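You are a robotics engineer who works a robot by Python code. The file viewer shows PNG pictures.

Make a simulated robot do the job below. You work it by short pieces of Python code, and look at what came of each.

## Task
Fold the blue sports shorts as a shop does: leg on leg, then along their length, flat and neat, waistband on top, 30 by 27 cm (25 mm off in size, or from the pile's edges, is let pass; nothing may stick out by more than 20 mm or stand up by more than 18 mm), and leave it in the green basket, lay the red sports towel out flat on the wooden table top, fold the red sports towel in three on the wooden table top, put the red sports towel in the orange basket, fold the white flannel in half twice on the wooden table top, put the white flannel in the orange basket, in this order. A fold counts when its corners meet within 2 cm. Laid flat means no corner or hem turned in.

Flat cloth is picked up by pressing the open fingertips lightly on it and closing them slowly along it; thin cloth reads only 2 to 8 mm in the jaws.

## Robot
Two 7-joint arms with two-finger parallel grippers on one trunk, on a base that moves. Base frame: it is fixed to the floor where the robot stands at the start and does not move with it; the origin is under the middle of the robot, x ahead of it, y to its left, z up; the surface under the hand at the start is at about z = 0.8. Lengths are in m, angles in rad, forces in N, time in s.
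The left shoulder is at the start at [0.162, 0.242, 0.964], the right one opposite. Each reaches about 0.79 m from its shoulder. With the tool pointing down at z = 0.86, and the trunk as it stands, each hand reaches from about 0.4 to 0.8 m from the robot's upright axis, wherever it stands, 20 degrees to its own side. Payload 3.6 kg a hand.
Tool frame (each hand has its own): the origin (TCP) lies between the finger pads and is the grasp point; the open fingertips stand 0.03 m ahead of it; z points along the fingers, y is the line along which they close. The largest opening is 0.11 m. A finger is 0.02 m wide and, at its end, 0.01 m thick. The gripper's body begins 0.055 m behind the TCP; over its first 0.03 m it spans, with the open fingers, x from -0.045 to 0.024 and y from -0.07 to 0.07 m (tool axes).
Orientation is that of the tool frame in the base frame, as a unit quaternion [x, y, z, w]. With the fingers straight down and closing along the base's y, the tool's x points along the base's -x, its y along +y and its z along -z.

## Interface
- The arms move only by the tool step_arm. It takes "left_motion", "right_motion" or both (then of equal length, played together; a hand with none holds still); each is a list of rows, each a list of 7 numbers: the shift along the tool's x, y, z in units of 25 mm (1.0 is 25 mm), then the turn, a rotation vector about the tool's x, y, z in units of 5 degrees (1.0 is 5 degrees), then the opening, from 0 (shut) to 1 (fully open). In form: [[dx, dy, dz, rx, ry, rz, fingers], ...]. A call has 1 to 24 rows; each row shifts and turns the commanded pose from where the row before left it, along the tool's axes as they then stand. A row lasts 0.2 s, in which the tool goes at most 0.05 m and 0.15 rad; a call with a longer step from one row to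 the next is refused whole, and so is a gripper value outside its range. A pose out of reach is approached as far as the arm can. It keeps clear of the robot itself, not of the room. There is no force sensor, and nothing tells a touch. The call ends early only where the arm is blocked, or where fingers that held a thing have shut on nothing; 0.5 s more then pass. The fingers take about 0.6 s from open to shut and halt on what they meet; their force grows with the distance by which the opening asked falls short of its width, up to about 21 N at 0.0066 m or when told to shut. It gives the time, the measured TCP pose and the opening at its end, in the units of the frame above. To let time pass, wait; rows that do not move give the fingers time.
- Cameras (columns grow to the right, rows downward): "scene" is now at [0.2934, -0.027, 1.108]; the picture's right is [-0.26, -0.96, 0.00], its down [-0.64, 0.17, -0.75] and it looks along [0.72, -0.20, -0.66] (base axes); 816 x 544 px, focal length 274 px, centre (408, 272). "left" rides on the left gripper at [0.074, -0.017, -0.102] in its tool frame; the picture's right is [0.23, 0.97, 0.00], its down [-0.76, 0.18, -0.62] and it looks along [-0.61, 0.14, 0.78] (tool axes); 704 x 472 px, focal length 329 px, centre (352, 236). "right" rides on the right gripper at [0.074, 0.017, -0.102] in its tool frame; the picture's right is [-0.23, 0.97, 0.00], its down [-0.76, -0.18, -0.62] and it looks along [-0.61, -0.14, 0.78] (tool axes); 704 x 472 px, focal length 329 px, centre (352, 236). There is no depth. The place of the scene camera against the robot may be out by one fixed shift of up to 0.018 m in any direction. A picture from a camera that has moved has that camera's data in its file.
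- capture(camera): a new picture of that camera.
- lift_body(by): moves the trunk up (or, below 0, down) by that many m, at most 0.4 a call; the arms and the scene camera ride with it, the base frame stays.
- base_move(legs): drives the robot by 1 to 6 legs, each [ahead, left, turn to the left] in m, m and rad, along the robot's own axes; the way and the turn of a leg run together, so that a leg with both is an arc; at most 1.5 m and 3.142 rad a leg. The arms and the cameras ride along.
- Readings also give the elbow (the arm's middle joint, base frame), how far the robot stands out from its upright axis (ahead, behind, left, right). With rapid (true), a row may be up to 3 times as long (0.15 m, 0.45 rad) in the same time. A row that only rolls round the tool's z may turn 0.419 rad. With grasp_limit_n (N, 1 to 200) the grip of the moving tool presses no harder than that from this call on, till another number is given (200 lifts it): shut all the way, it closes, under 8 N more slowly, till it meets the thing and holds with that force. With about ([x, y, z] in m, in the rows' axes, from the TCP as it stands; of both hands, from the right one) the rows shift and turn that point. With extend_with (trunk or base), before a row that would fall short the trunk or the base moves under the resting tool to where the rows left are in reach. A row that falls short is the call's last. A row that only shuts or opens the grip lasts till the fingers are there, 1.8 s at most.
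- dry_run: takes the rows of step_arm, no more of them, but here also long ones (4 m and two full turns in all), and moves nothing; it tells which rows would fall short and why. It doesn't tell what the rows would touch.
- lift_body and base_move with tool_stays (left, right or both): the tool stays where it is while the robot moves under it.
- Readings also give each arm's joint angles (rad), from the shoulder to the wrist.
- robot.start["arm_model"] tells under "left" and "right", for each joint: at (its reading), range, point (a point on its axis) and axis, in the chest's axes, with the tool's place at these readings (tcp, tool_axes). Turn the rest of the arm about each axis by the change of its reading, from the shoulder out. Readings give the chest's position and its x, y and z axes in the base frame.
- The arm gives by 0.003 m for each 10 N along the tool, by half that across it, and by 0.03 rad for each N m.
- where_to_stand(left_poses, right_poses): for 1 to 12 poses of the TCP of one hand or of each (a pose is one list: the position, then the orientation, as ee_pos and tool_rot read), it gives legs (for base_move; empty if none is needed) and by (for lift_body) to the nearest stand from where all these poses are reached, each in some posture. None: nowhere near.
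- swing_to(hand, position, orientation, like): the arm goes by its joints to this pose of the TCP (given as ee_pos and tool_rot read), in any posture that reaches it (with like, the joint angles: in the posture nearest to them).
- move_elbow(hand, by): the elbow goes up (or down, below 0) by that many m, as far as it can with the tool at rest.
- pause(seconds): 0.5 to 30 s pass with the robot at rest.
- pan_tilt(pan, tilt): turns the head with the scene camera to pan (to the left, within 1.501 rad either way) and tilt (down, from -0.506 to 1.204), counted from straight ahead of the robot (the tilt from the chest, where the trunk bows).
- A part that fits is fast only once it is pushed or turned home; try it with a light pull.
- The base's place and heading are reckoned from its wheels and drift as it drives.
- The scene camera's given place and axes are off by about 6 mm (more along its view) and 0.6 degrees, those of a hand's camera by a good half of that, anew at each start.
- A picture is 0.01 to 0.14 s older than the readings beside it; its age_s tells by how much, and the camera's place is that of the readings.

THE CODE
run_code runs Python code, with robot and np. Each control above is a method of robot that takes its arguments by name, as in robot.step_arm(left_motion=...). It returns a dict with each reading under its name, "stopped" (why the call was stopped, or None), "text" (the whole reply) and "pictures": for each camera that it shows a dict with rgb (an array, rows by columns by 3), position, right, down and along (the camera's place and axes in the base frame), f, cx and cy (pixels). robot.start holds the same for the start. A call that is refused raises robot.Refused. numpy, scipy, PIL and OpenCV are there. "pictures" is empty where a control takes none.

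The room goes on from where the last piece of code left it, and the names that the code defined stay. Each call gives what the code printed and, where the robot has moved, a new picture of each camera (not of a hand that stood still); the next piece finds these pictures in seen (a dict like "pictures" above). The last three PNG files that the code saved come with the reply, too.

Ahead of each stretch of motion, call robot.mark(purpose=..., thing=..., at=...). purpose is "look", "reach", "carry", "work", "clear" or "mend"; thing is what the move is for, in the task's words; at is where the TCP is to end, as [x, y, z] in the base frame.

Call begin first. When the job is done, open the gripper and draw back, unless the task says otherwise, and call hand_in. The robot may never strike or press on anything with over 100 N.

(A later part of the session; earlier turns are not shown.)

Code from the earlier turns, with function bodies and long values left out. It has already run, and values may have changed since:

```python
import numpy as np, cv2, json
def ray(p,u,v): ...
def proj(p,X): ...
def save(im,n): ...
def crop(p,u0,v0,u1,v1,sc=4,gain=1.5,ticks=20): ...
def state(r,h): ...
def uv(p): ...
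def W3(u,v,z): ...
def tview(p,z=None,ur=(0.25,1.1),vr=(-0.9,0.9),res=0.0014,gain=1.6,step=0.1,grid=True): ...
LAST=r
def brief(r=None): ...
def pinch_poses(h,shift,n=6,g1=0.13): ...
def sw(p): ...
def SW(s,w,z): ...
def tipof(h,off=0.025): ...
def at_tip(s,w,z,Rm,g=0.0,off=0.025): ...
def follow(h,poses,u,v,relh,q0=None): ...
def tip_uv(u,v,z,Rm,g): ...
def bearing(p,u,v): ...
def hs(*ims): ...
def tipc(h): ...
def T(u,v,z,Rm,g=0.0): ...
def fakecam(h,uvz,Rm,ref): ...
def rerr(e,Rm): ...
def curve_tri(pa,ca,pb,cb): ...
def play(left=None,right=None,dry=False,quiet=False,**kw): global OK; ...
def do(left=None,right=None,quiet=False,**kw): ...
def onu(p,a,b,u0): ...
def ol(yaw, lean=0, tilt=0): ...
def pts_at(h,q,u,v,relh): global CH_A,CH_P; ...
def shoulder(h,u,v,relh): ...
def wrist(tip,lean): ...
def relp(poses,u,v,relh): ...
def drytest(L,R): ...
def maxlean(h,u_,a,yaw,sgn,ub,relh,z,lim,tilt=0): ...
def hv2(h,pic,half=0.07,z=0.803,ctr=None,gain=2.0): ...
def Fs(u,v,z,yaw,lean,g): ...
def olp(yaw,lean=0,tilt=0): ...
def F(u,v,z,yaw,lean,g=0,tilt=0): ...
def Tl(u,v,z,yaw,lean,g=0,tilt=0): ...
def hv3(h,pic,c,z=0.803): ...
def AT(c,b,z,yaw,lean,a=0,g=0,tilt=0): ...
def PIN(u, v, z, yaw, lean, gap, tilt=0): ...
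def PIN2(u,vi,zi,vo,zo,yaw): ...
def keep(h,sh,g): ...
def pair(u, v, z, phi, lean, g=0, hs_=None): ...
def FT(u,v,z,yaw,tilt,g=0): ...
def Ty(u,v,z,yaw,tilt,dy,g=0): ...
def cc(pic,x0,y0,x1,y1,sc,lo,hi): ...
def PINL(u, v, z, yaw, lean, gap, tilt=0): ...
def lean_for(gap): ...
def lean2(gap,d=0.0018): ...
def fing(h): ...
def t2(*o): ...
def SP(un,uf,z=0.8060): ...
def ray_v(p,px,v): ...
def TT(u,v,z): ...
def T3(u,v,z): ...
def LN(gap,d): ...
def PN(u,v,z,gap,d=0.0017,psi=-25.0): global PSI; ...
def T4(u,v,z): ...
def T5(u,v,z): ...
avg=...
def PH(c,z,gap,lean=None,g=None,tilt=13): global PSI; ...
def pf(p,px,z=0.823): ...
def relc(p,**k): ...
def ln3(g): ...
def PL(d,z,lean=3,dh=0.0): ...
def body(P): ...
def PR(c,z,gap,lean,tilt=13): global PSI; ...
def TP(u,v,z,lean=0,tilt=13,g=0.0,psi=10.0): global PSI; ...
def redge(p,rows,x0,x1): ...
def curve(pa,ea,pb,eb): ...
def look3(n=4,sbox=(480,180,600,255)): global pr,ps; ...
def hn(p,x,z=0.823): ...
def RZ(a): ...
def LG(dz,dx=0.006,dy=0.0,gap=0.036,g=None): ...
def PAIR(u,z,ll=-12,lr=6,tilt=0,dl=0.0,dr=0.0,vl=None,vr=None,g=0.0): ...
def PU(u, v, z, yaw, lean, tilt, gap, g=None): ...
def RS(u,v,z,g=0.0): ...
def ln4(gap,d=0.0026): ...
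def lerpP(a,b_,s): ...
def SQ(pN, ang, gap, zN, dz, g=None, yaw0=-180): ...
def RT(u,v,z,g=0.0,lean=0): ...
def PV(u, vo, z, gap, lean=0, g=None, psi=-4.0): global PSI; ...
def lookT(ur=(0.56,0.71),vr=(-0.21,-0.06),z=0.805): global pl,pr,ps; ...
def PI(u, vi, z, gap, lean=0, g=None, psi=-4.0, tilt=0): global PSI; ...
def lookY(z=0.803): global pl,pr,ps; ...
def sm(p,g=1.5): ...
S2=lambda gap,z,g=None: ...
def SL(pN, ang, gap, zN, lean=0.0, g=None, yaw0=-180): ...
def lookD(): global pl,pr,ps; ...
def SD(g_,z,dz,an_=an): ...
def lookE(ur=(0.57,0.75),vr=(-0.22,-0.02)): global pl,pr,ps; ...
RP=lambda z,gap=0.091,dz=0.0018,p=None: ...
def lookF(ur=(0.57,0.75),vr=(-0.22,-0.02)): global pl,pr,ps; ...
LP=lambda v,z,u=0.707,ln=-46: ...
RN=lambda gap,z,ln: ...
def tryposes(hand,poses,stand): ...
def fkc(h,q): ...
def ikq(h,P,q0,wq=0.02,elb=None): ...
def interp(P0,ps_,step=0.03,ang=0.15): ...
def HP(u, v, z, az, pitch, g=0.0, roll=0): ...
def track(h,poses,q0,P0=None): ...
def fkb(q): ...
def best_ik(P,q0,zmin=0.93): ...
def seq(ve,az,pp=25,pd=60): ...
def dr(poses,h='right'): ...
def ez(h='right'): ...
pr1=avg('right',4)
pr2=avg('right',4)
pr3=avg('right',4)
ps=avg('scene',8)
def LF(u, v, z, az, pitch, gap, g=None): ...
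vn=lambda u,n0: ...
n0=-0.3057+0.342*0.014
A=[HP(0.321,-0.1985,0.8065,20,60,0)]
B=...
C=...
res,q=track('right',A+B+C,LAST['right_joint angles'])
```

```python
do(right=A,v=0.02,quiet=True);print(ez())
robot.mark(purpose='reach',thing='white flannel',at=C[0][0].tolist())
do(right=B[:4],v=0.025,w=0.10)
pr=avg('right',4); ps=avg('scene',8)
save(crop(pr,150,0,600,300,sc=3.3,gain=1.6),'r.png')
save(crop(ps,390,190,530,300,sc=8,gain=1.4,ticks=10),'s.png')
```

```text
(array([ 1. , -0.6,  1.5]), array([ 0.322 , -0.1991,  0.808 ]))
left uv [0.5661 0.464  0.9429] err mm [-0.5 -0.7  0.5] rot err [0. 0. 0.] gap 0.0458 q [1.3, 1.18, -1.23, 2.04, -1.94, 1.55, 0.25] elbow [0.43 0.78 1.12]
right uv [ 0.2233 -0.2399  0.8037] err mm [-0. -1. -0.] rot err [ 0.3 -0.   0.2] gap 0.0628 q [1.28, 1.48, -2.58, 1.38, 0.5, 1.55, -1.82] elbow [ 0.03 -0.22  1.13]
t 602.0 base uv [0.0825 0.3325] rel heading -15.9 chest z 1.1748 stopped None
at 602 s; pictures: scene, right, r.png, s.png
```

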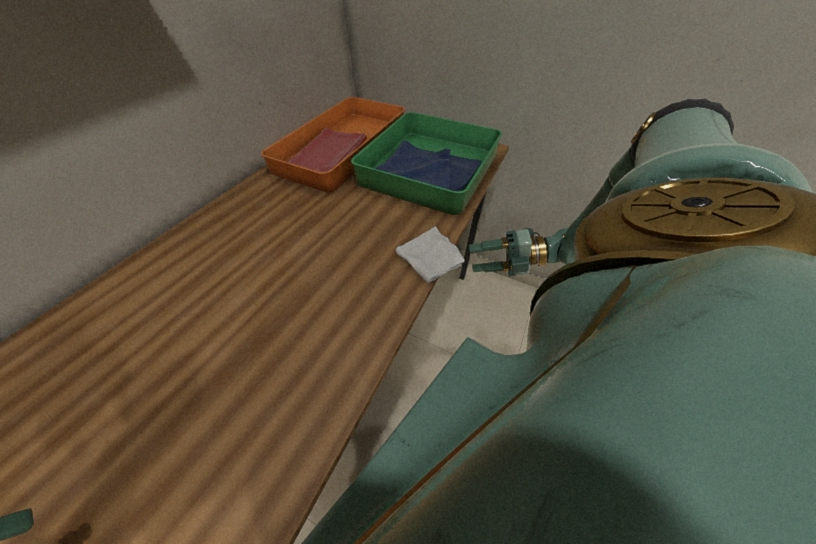

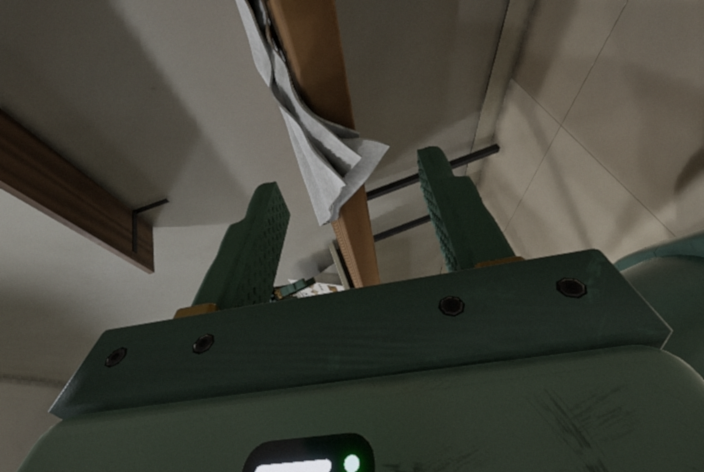

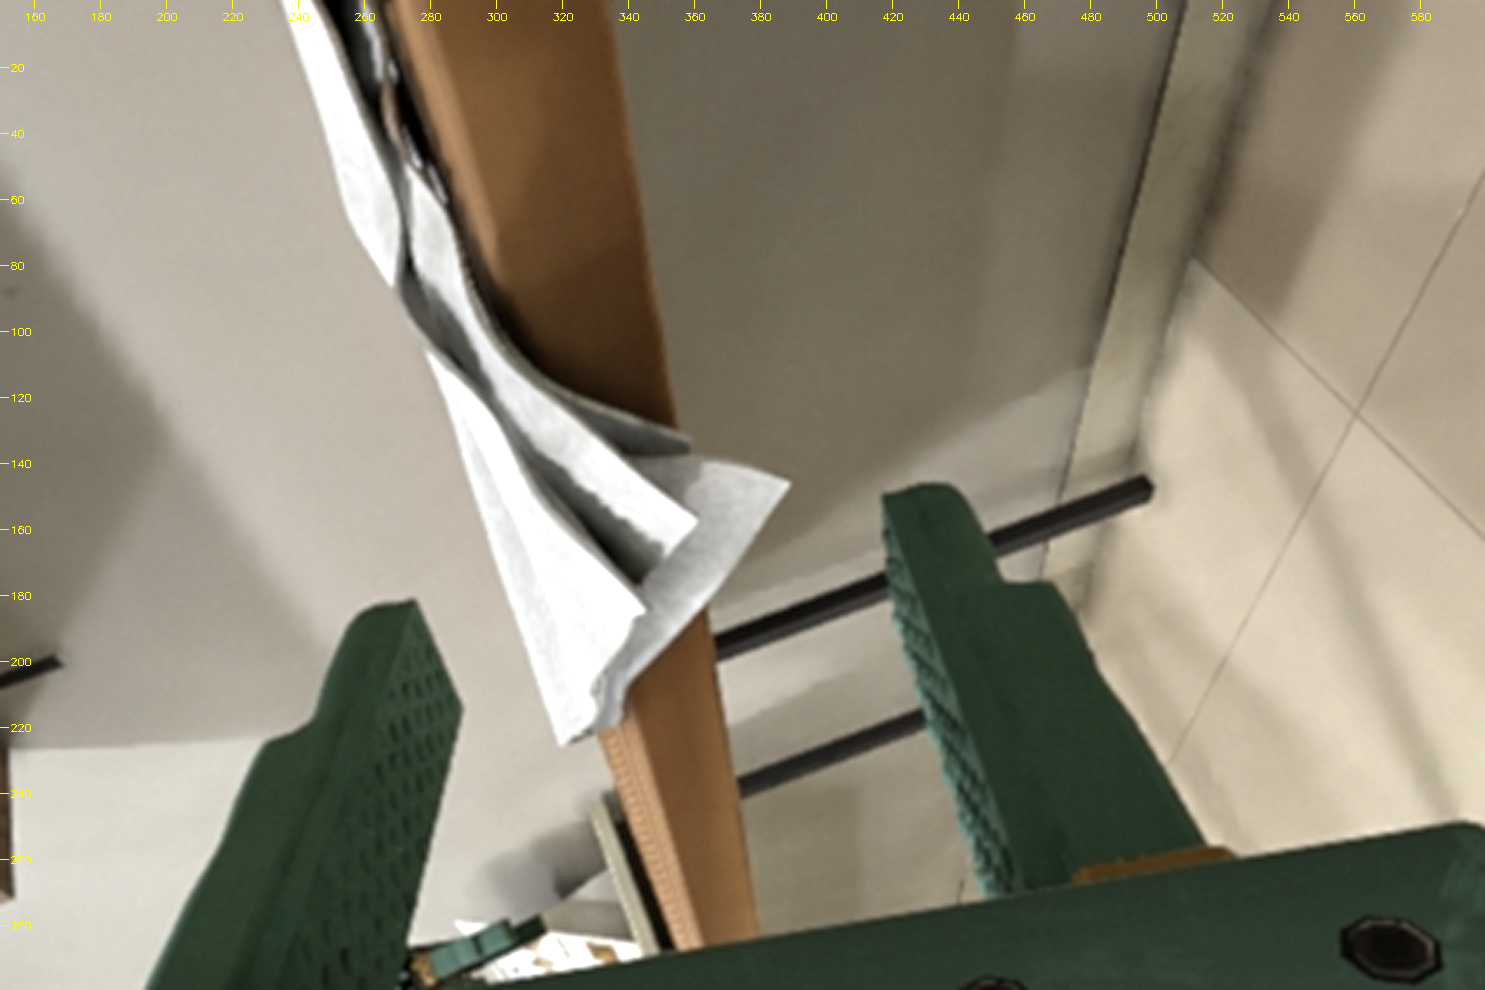

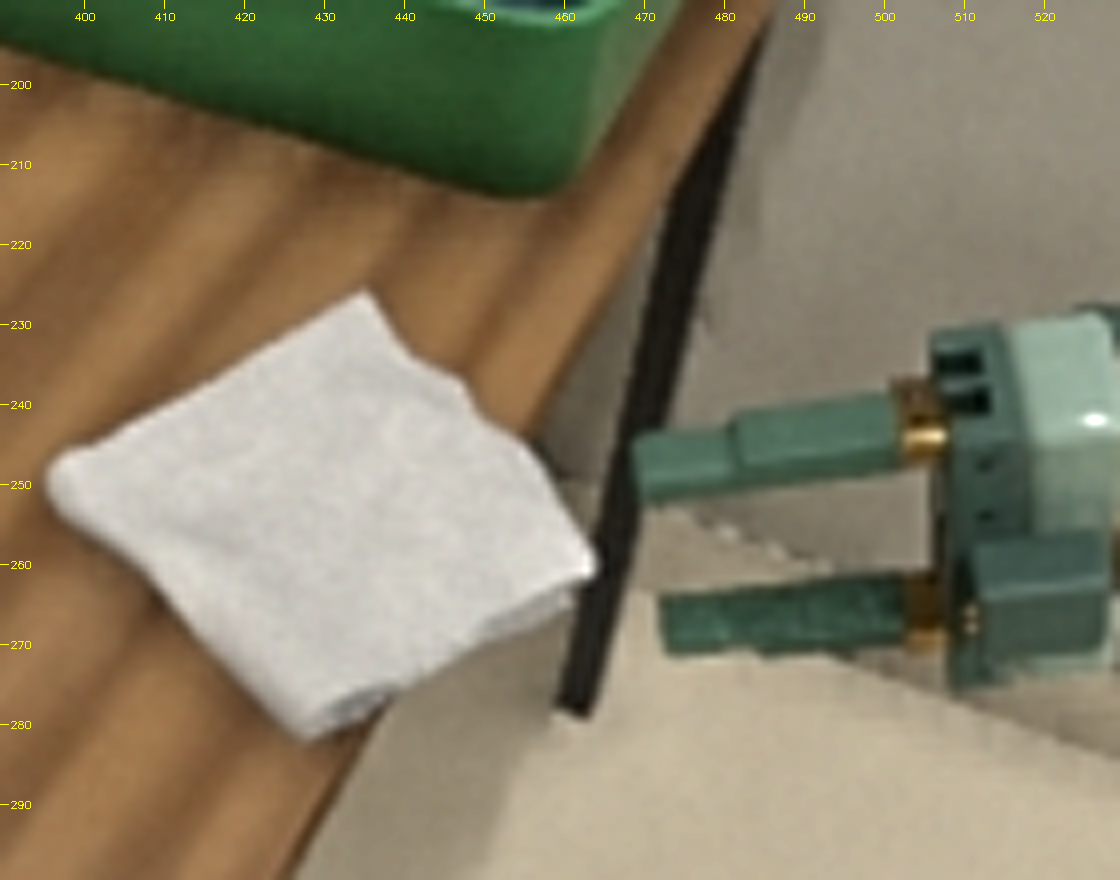

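```python
def onv(p,x,y,v):
    o,d=ray(p,x,y);o=uv(o);d=uv(d);return o+d*(v-o[1])/d[1]
def onu(p,x,y,u0,sl=0.04,v0=-0.215):
    o,d=ray(p,x,y);o=uv(o);d=uv(d);t=(u0+sl*(o[1]-v0)-o[0])/(d[0]-sl*d[1]);return o+d*t
print('cam',uv(pr['position']).round(3))
for n,x,y,v in [('second',389.5,146,-0.2235),('third',361,157.5,-0.2275),('top',345,184,-0.2115),('bottom',358.5,134.5,-0.231)]:
    print(n,onv(pr,x,y,v).round(4))
for x,y in [(274,5),(298,75),(337,230),(355,280)]: print('edge top',onu(pr,x,y,0.3047).round(4))
for x,y in [(335,2),(354,125),(365,190),(379,280)]: print('edge bot',onu(pr,x,y,0.3047).round(4))
P=state(LAST,'right');
for sx in (1,-1):
    for sy in (1,-1):
        X=P[0]+P[1]@np.array([0.01*sx,0.0314*sy,0.03]);print(sx,sy,uv(X).round(4),proj(pr,X).round(1))
save(crop(pr,270,70,470,240,sc=6,gain=1.5,ticks=10),'r.png')
```

```text
cam [ 0.156 -0.341  0.813]
second [ 0.2739 -0.2235  0.7704]
third [ 0.2687 -0.2275  0.7869]
top [ 0.2703 -0.2115  0.797 ]
bottom [ 0.2804 -0.231   0.7837]
edge top [ 0.3019 -0.2852  0.8041]
edge top [ 0.3031 -0.2556  0.8026]
edge top [ 0.3086 -0.1179  0.8067]
edge top [ 0.313  -0.0067  0.8042]
edge bot [ 0.3021 -0.2801  0.7803]
edge bot [ 0.3046 -0.2172  0.7799]
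edge bot [ 0.307  -0.1567  0.7787]
edge bot [0.314  0.0177 0.7769]
1 1 [ 0.2463 -0.2419  0.7656] [423.9 151.5]
1 -1 [ 0.2616 -0.2366  0.8262] [279.2 181.6]
-1 1 [ 0.2394 -0.2231  0.7657] [428.1 192.8]
-1 -1 [ 0.2547 -0.2178  0.8263] [294.4 218.1]
at 602 s; pictures: r.png
```

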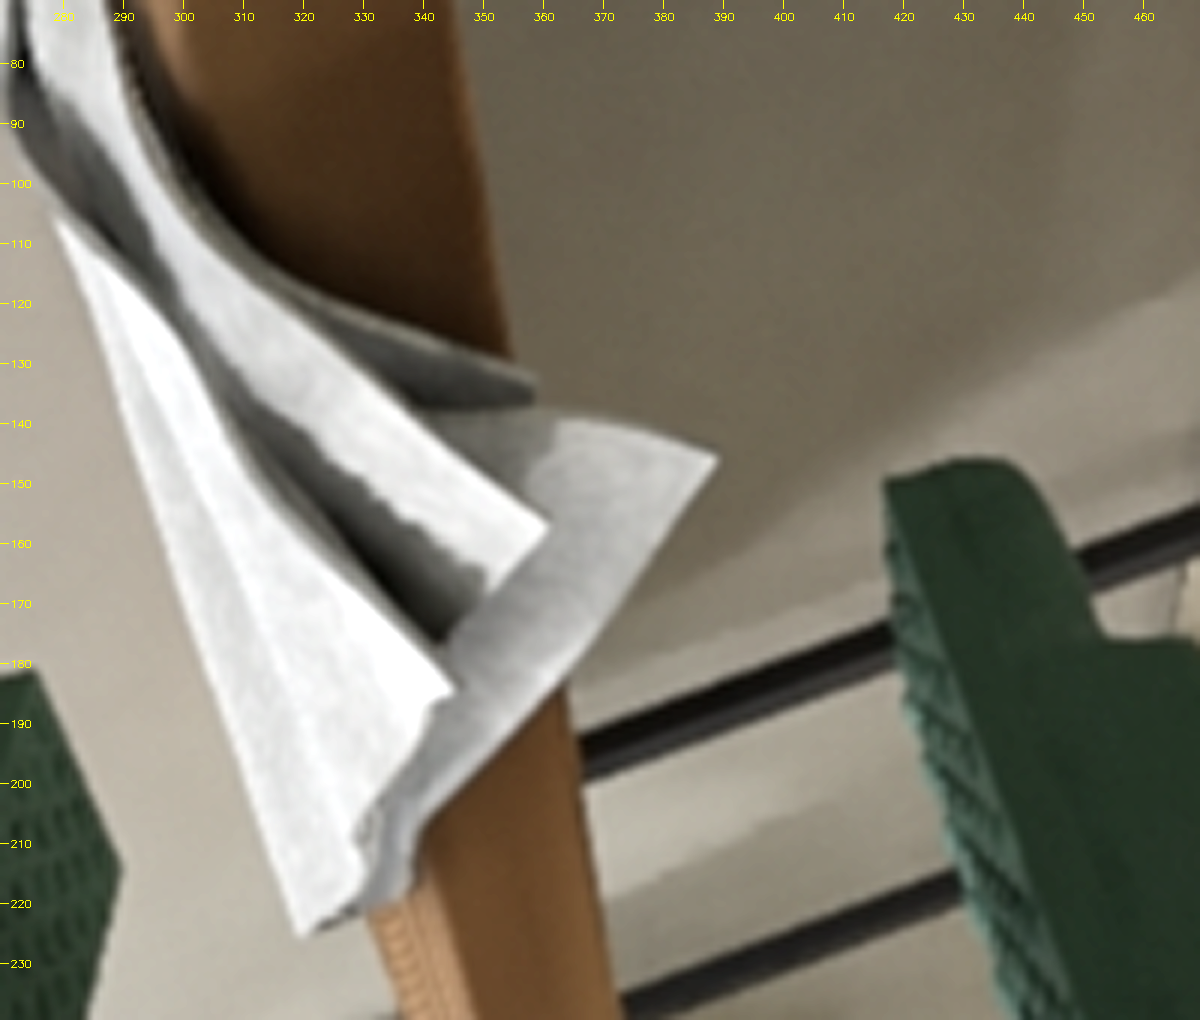

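```python
n0=-0.3055
LQ=lambda u,z,gap,p=5,g=None: LF(u,vn(u,n0),z,20,p,gap,g)
D=[LQ(0.262,0.755,0.066,9),LQ(0.296,0.755,0.066)]
print(dr(D+[LQ(0.282,0.80,0.03),LQ(0.295,0.802,0.005)]+C[1:]))
if do(right=D,v=0.015,w=0.08):
    pr=avg('right',4)
    save(crop(pr,220,60,500,300,sc=5,gain=1.5,ticks=10),'r.png')
    for n,x,y,v in []: pass
```

```text
every row is in reach
left uv [0.5664 0.464  0.9426] err mm [-0.2 -0.7  0.2] rot err [0. 0. 0.] gap 0.0458 q [1.3, 1.18, -1.23, 2.04, -1.94, 1.56, 0.25] elbow [0.43 0.78 1.12]
right uv [ 0.2715 -0.2264  0.7905] err mm [0.8 0.2 0. ] rot err [ 0.3 -0.   0.2] gap 0.0656 q [1.01, 1.31, -2.34, 1.26, 0.56, 1.75, -1.94] elbow [ 0.07 -0.22  1.09]
t 603.2 base uv [0.0825 0.3325] rel heading -15.9 chest z 1.1719 stopped None
at 603 s; pictures: scene, right, r.png
```

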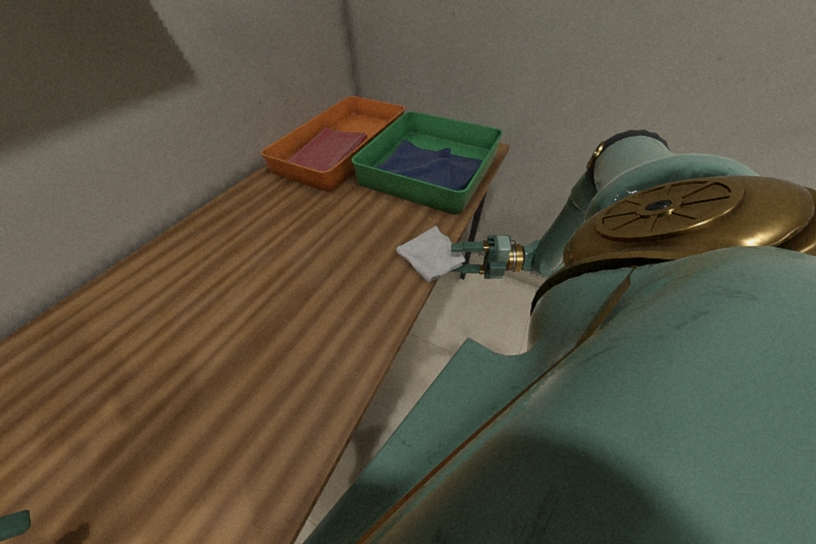

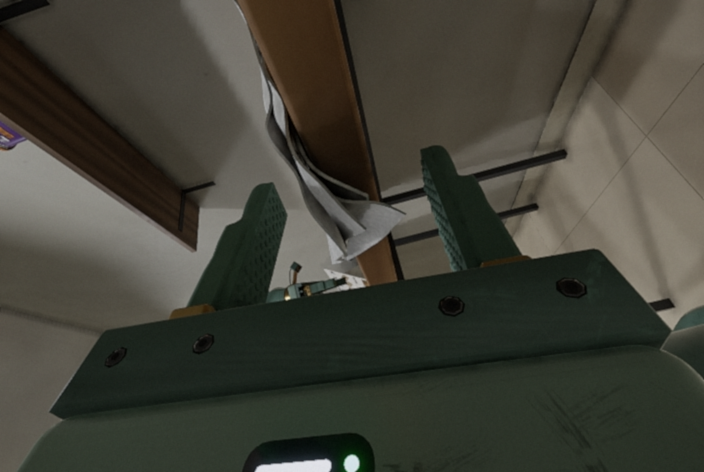

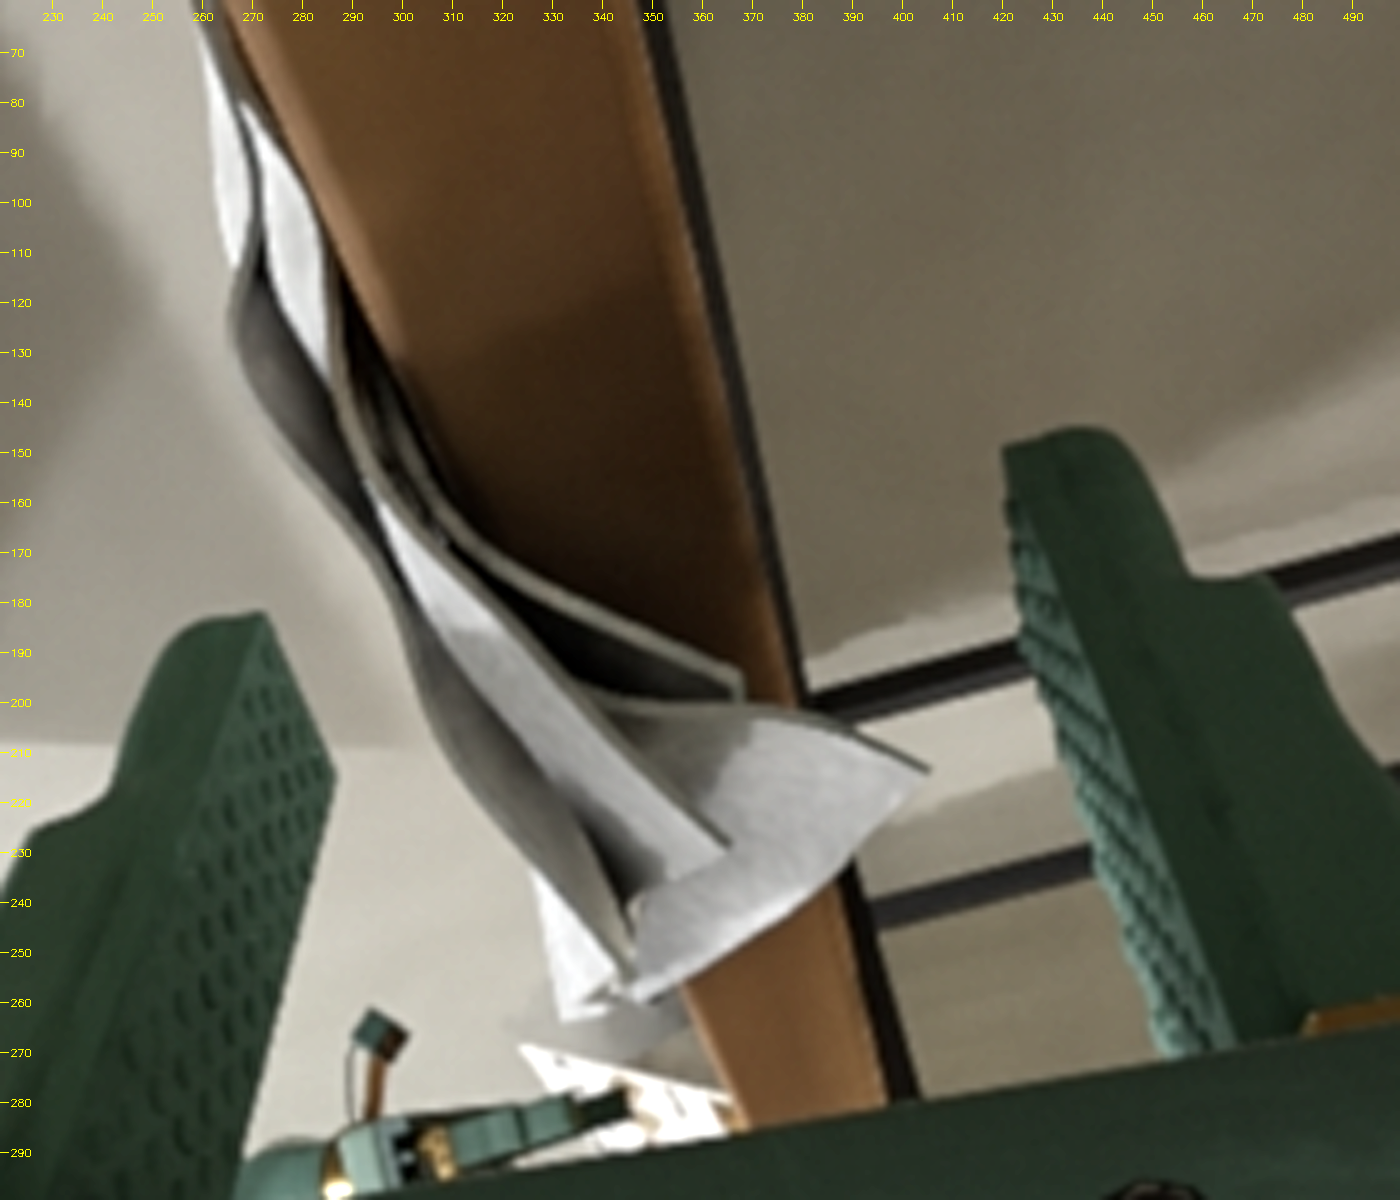

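```python
o1=np.array([0.156,-0.341,0.813])
prD=pr
for n,X,x,y in [('second',(0.2739,-0.2235,0.7704),405.5,213.5),('third',(0.2687,-0.2275,0.7869),365.5,229),('top',(0.2703,-0.2115,0.797),346,256),('bottom',(0.2804,-0.231,0.7837),367.5,196.5)]:
    d1=np.array(X)-o1;d1/=np.linalg.norm(d1);o2,d2=ray(pr,x,y);o2=uv(o2);d2=uv(d2);d2/=np.linalg.norm(d2)
    t=np.linalg.lstsq(np.c_[d1,-d2],o2-o1,rcond=None)[0];a=o1+t[0]*d1;b=o2+t[1]*d2
    P=state(LAST,'right');c=(a+b)/2
    print(n,c.round(4),round(np.linalg.norm(a-b)*1000,1),'tool',((P[1].T@(W3(*c)-P[0])-[0,0,0.03])*1000).round(1))
print(uv(pr['position']).round(4))
```

```text
second [ 0.2751 -0.2225  0.7702] 0.5 tool [ -2.2  19.8 -23.5]
third [ 0.2707 -0.2255  0.7864] 0.0 tool [ -1.1   4.1 -30. ]
top [ 0.2685 -0.2133  0.797 ] 0.5 tool [-13.4  -6.6 -28.8]
bottom [ 0.2828 -0.2287  0.783 ] 0.2 tool [  6.2   6.5 -19.5]
[ 0.204  -0.3275  0.7821]
at 603 s; pictures: none, as the robot has not moved
```

```python
E=[LQ(0.2955,0.764,0.060),LQ(0.287,0.774,0.052),LQ(0.282,0.786,0.042)]
do(right=E,v=0.004,w=0.08,ease=0.2)
pr=avg('right',4)
save(crop(pr,220,60,500,300,sc=5,gain=1.5,ticks=10),'r.png')
```

```text
left uv [0.5662 0.4641 0.9427] err mm [-0.4 -0.7  0.3] rot err [0. 0. 0.] gap 0.0458 q [1.3, 1.18, -1.23, 2.04, -1.94, 1.56, 0.25] elbow [0.43 0.78 1.12]
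right uv [ 0.2555 -0.2323  0.8095] err mm [-0.1 -0.4 -0. ] rot err [-0.2  0.2 -0.1] gap 0.0416 q [0.96, 1.41, -2.22, 1.32, 0.49, 1.71, -1.9] elbow [ 0.05 -0.22  1.1 ]
t 605.0 base uv [0.0825 0.3325] rel heading -15.9 chest z 1.1719 stopped None
at 605 s; pictures: scene, right, r.png
```

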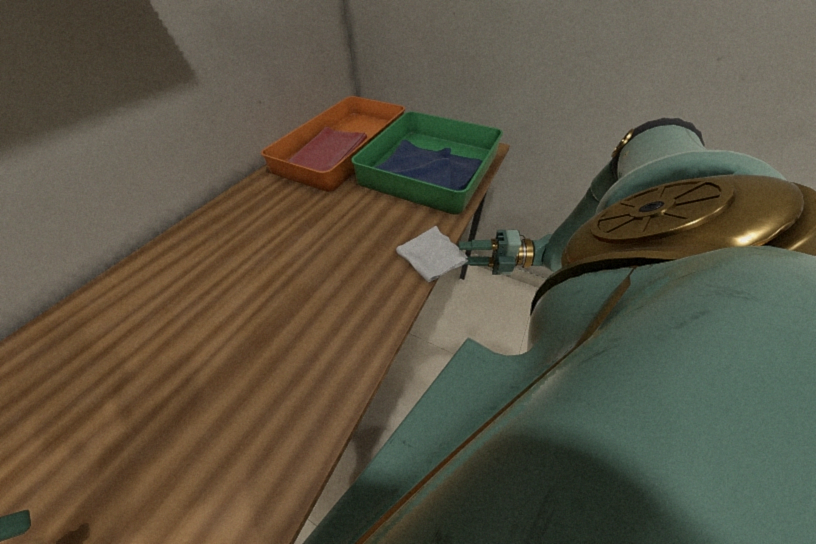

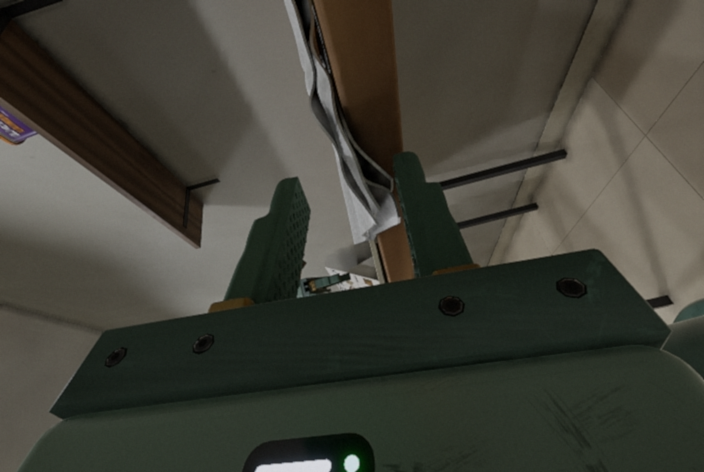

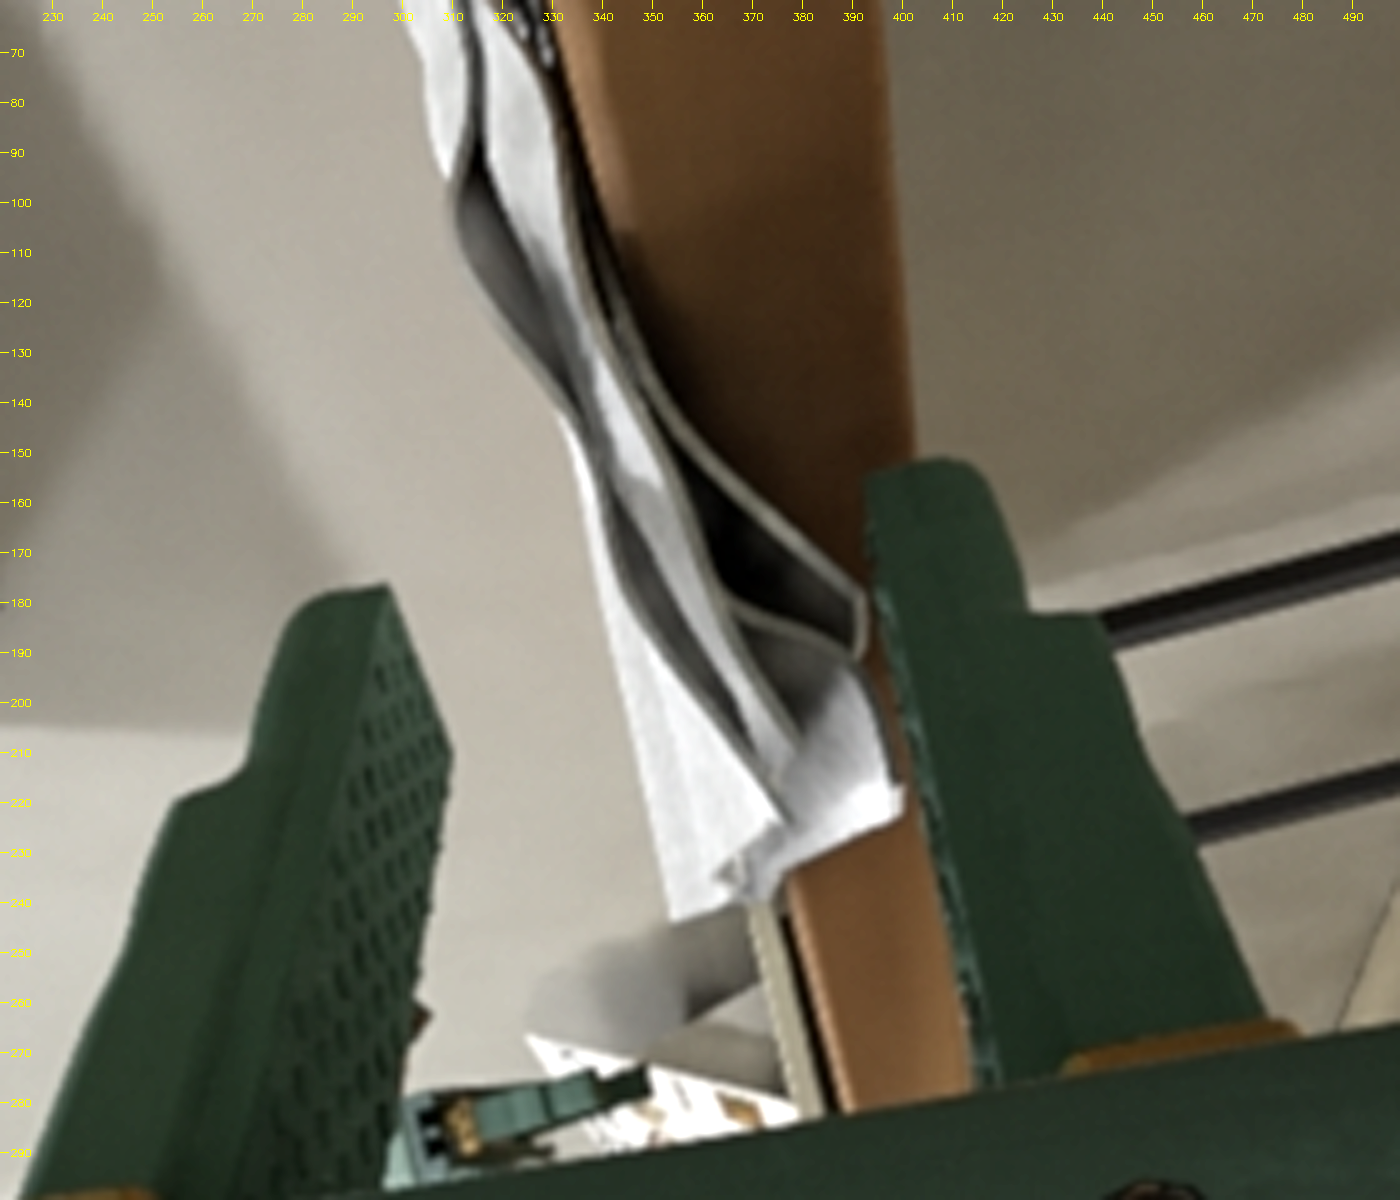

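```python
E=[LQ(0.2795,0.794,0.033),LQ(0.280,0.802,0.024)]
do(right=E,v=0.004,w=0.08,ease=0.2)
pr=avg('right',4)
save(crop(pr,260,60,500,300,sc=5,gain=1.5,ticks=10),'r.png')
```

```text
left uv [0.5663 0.464  0.9426] err mm [-0.3 -0.7  0.2] rot err [0. 0. 0.] gap 0.0458 q [1.3, 1.18, -1.23, 2.04, -1.94, 1.56, 0.25] elbow [0.43 0.78 1.12]
right uv [ 0.2532 -0.2335  0.8164] err mm [ 0.3 -0.5 -0.2] rot err [-0.1  0.2 -0.1] gap 0.0236 q [0.97, 1.44, -2.22, 1.35, 0.48, 1.69, -1.89] elbow [ 0.04 -0.22  1.11]
t 606.1 base uv [0.0825 0.3325] rel heading -15.9 chest z 1.1719 stopped None
at 606 s; pictures: scene, right, r.png
```

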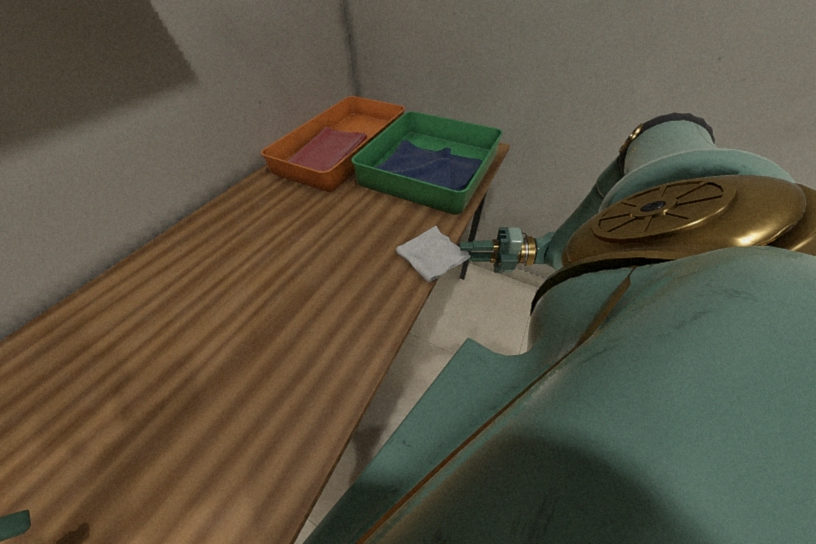

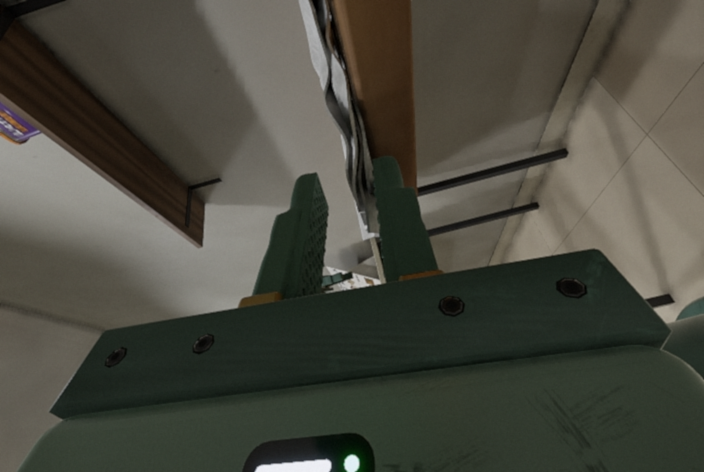

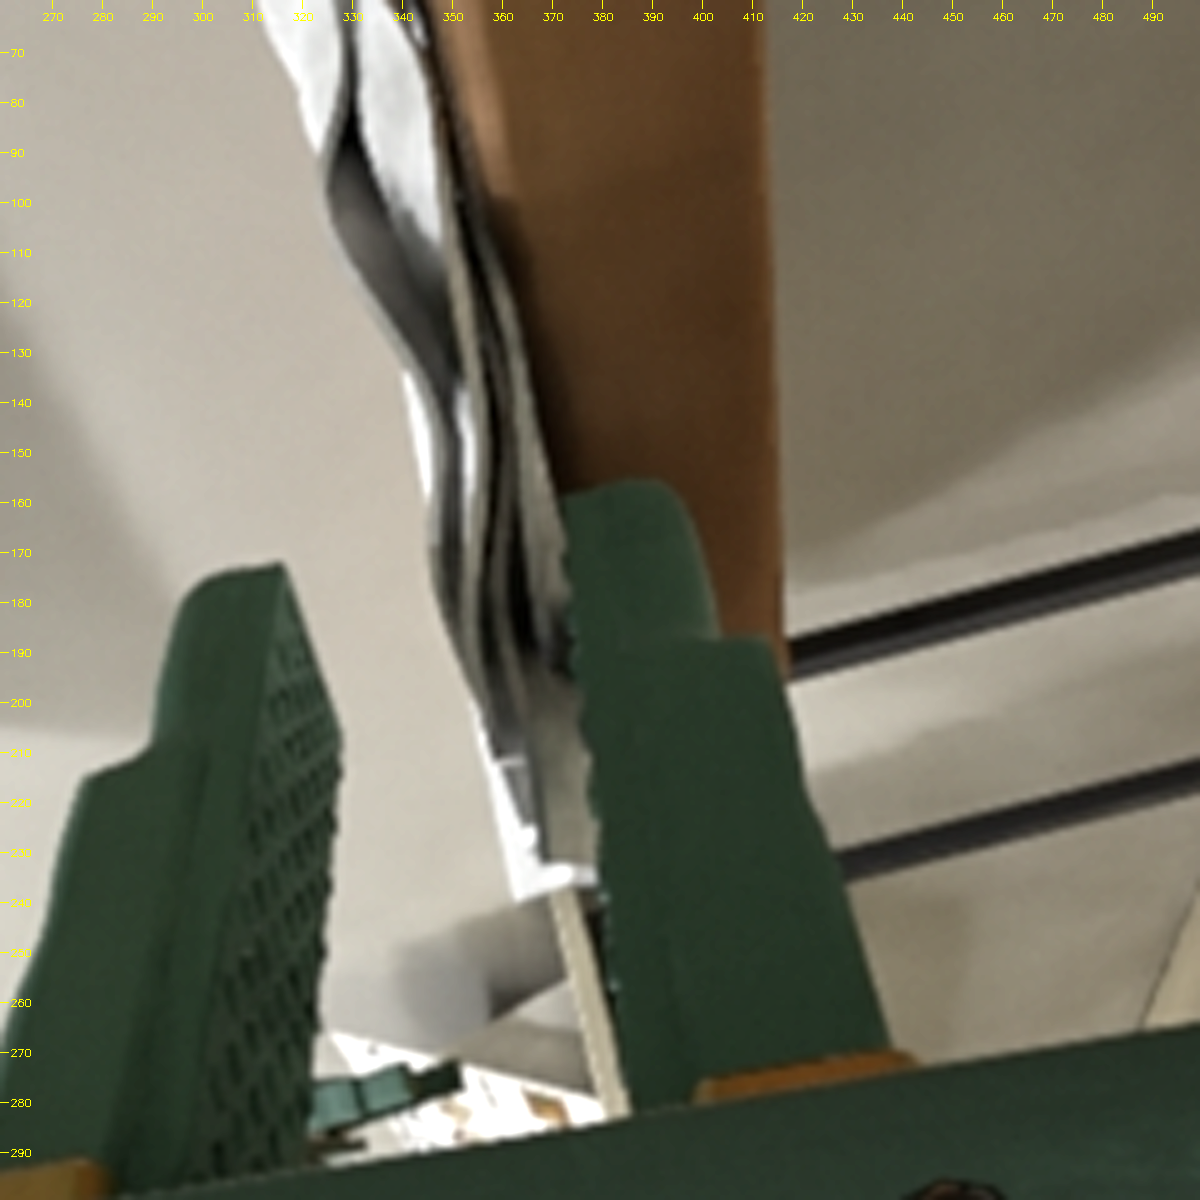

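```python
do(right=[LQ(0.294,0.8030,0.018)],v=0.004,w=0.08,ease=0.2)
pr=avg('right',4); ps=avg('scene',8)
save(crop(pr,260,60,500,300,sc=5,gain=1.5,ticks=10),'r.png')
save(crop(ps,390,210,510,300,sc=9,gain=1.4,ticks=10),'s.png')
```

```text
left uv [0.5662 0.4641 0.9427] err mm [-0.4 -0.7  0.3] rot err [0. 0. 0.] gap 0.0458 q [1.3, 1.18, -1.23, 2.04, -1.94, 1.56, 0.25] elbow [0.43 0.78 1.12]
right uv [ 0.2667 -0.2284  0.8145] err mm [ 0.  -0.4 -0.1] rot err [-0.1  0.2 -0.1] gap 0.0176 q [0.98, 1.43, -2.2, 1.36, 0.5, 1.64, -1.87] elbow [ 0.05 -0.22  1.11]
t 607.3 base uv [0.0825 0.3325] rel heading -15.9 chest z 1.1719 stopped None
at 607 s; pictures: scene, right, r.png, s.png
```

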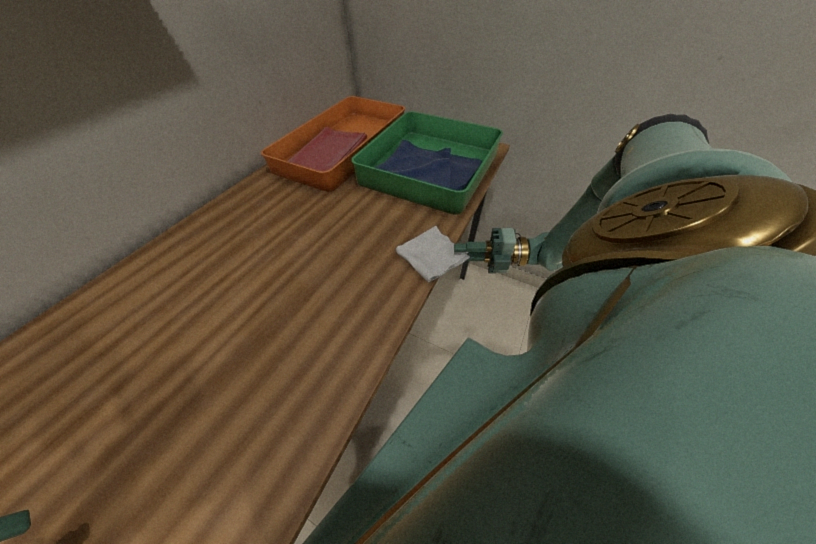

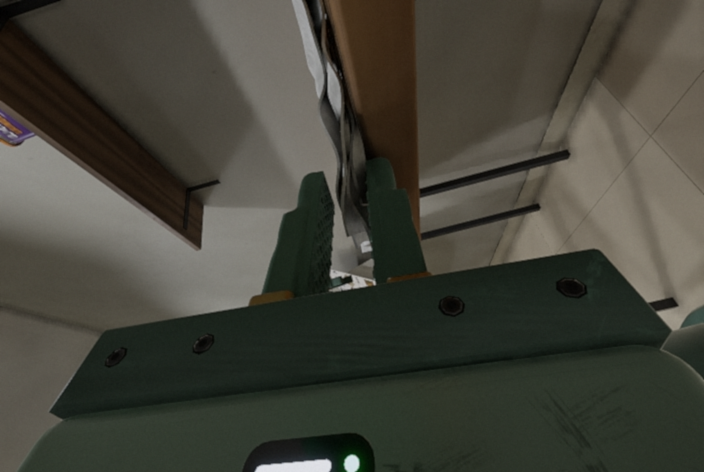

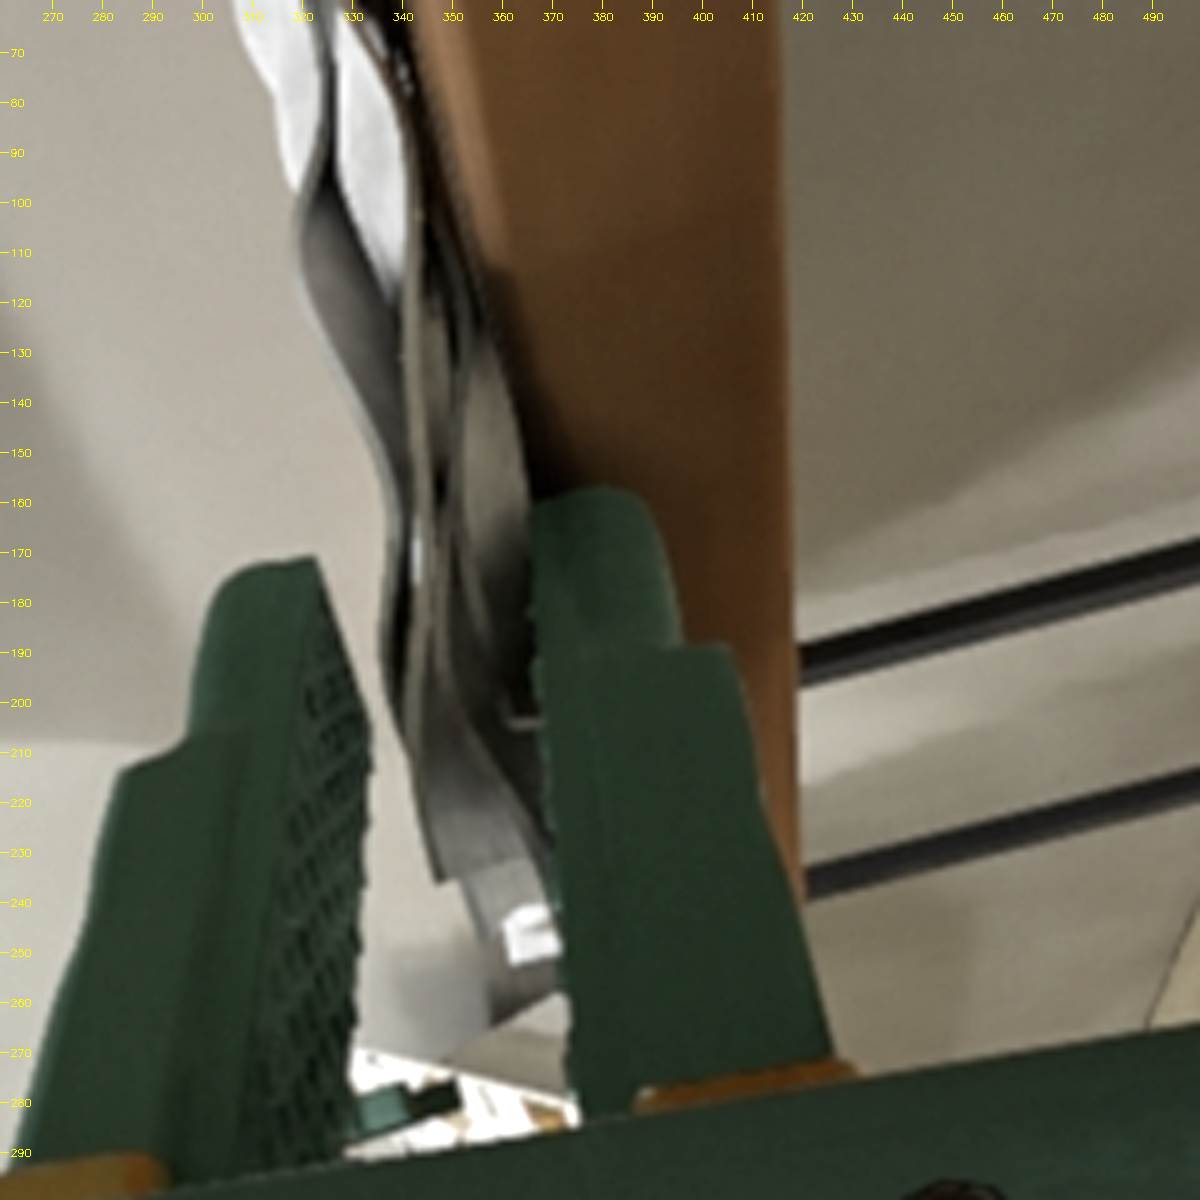

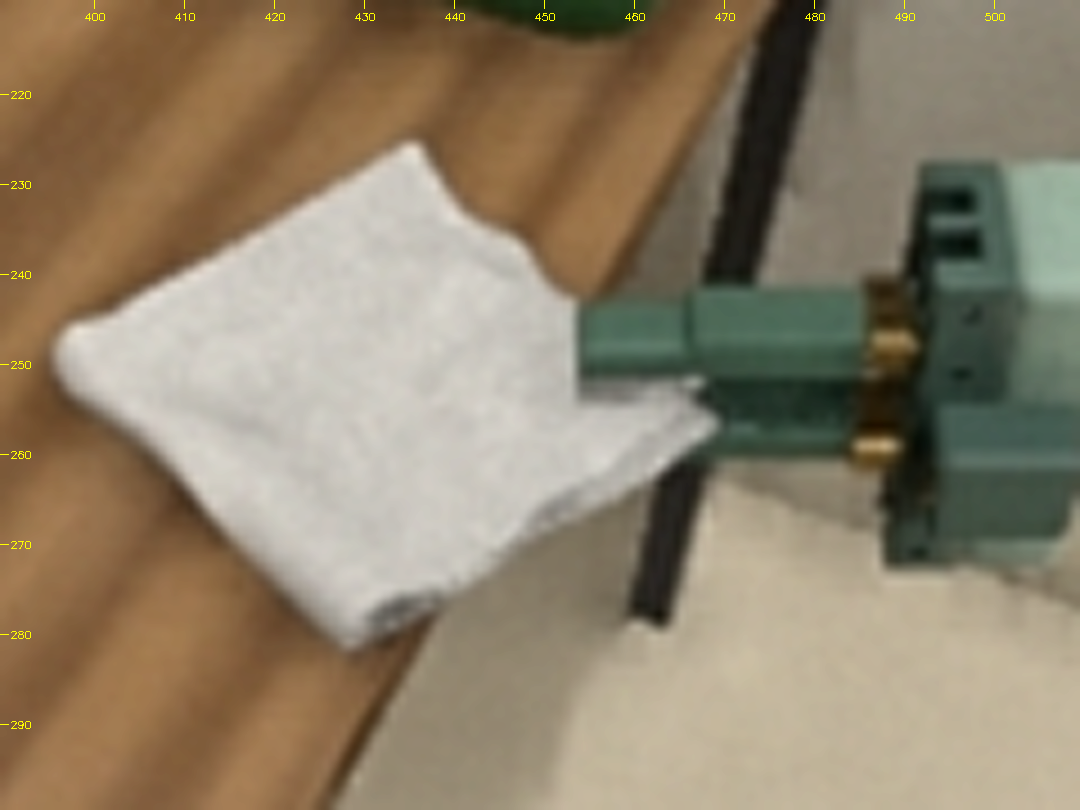

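```python
pr=avg('right',16)
q=dict(pr);q['rgb']=(np.clip(pr['rgb']/170.0,0,1)**0.6*255).astype(np.uint8)
im=crop(q,320,100,400,280,sc=8,gain=1.0,ticks=10)
P=state(LAST,'right');im2=im.copy()
for sx,col in((0.01,(255,0,0)),(0,(255,255,0)),(-0.01,(0,255,255))):
    for d in range(0,50,5):
        X=P[0]+P[1]@np.array([sx,0.0088-0.0023,0.031-d/1000]);x,y=proj(pr,X)
        cv2.circle(im2,(int((x-320+0.5)*8),int((y-100+0.5)*8)),3,col,-1)
        if d%10==0: cv2.putText(im2,str(d),(int((x-320+0.5)*8)+6,int((y-100+0.5)*8)+4),0,0.4,col,1)
save(np.hstack([im,im2]),'r.png')
```

```text
at 607 s; pictures: r.png
```

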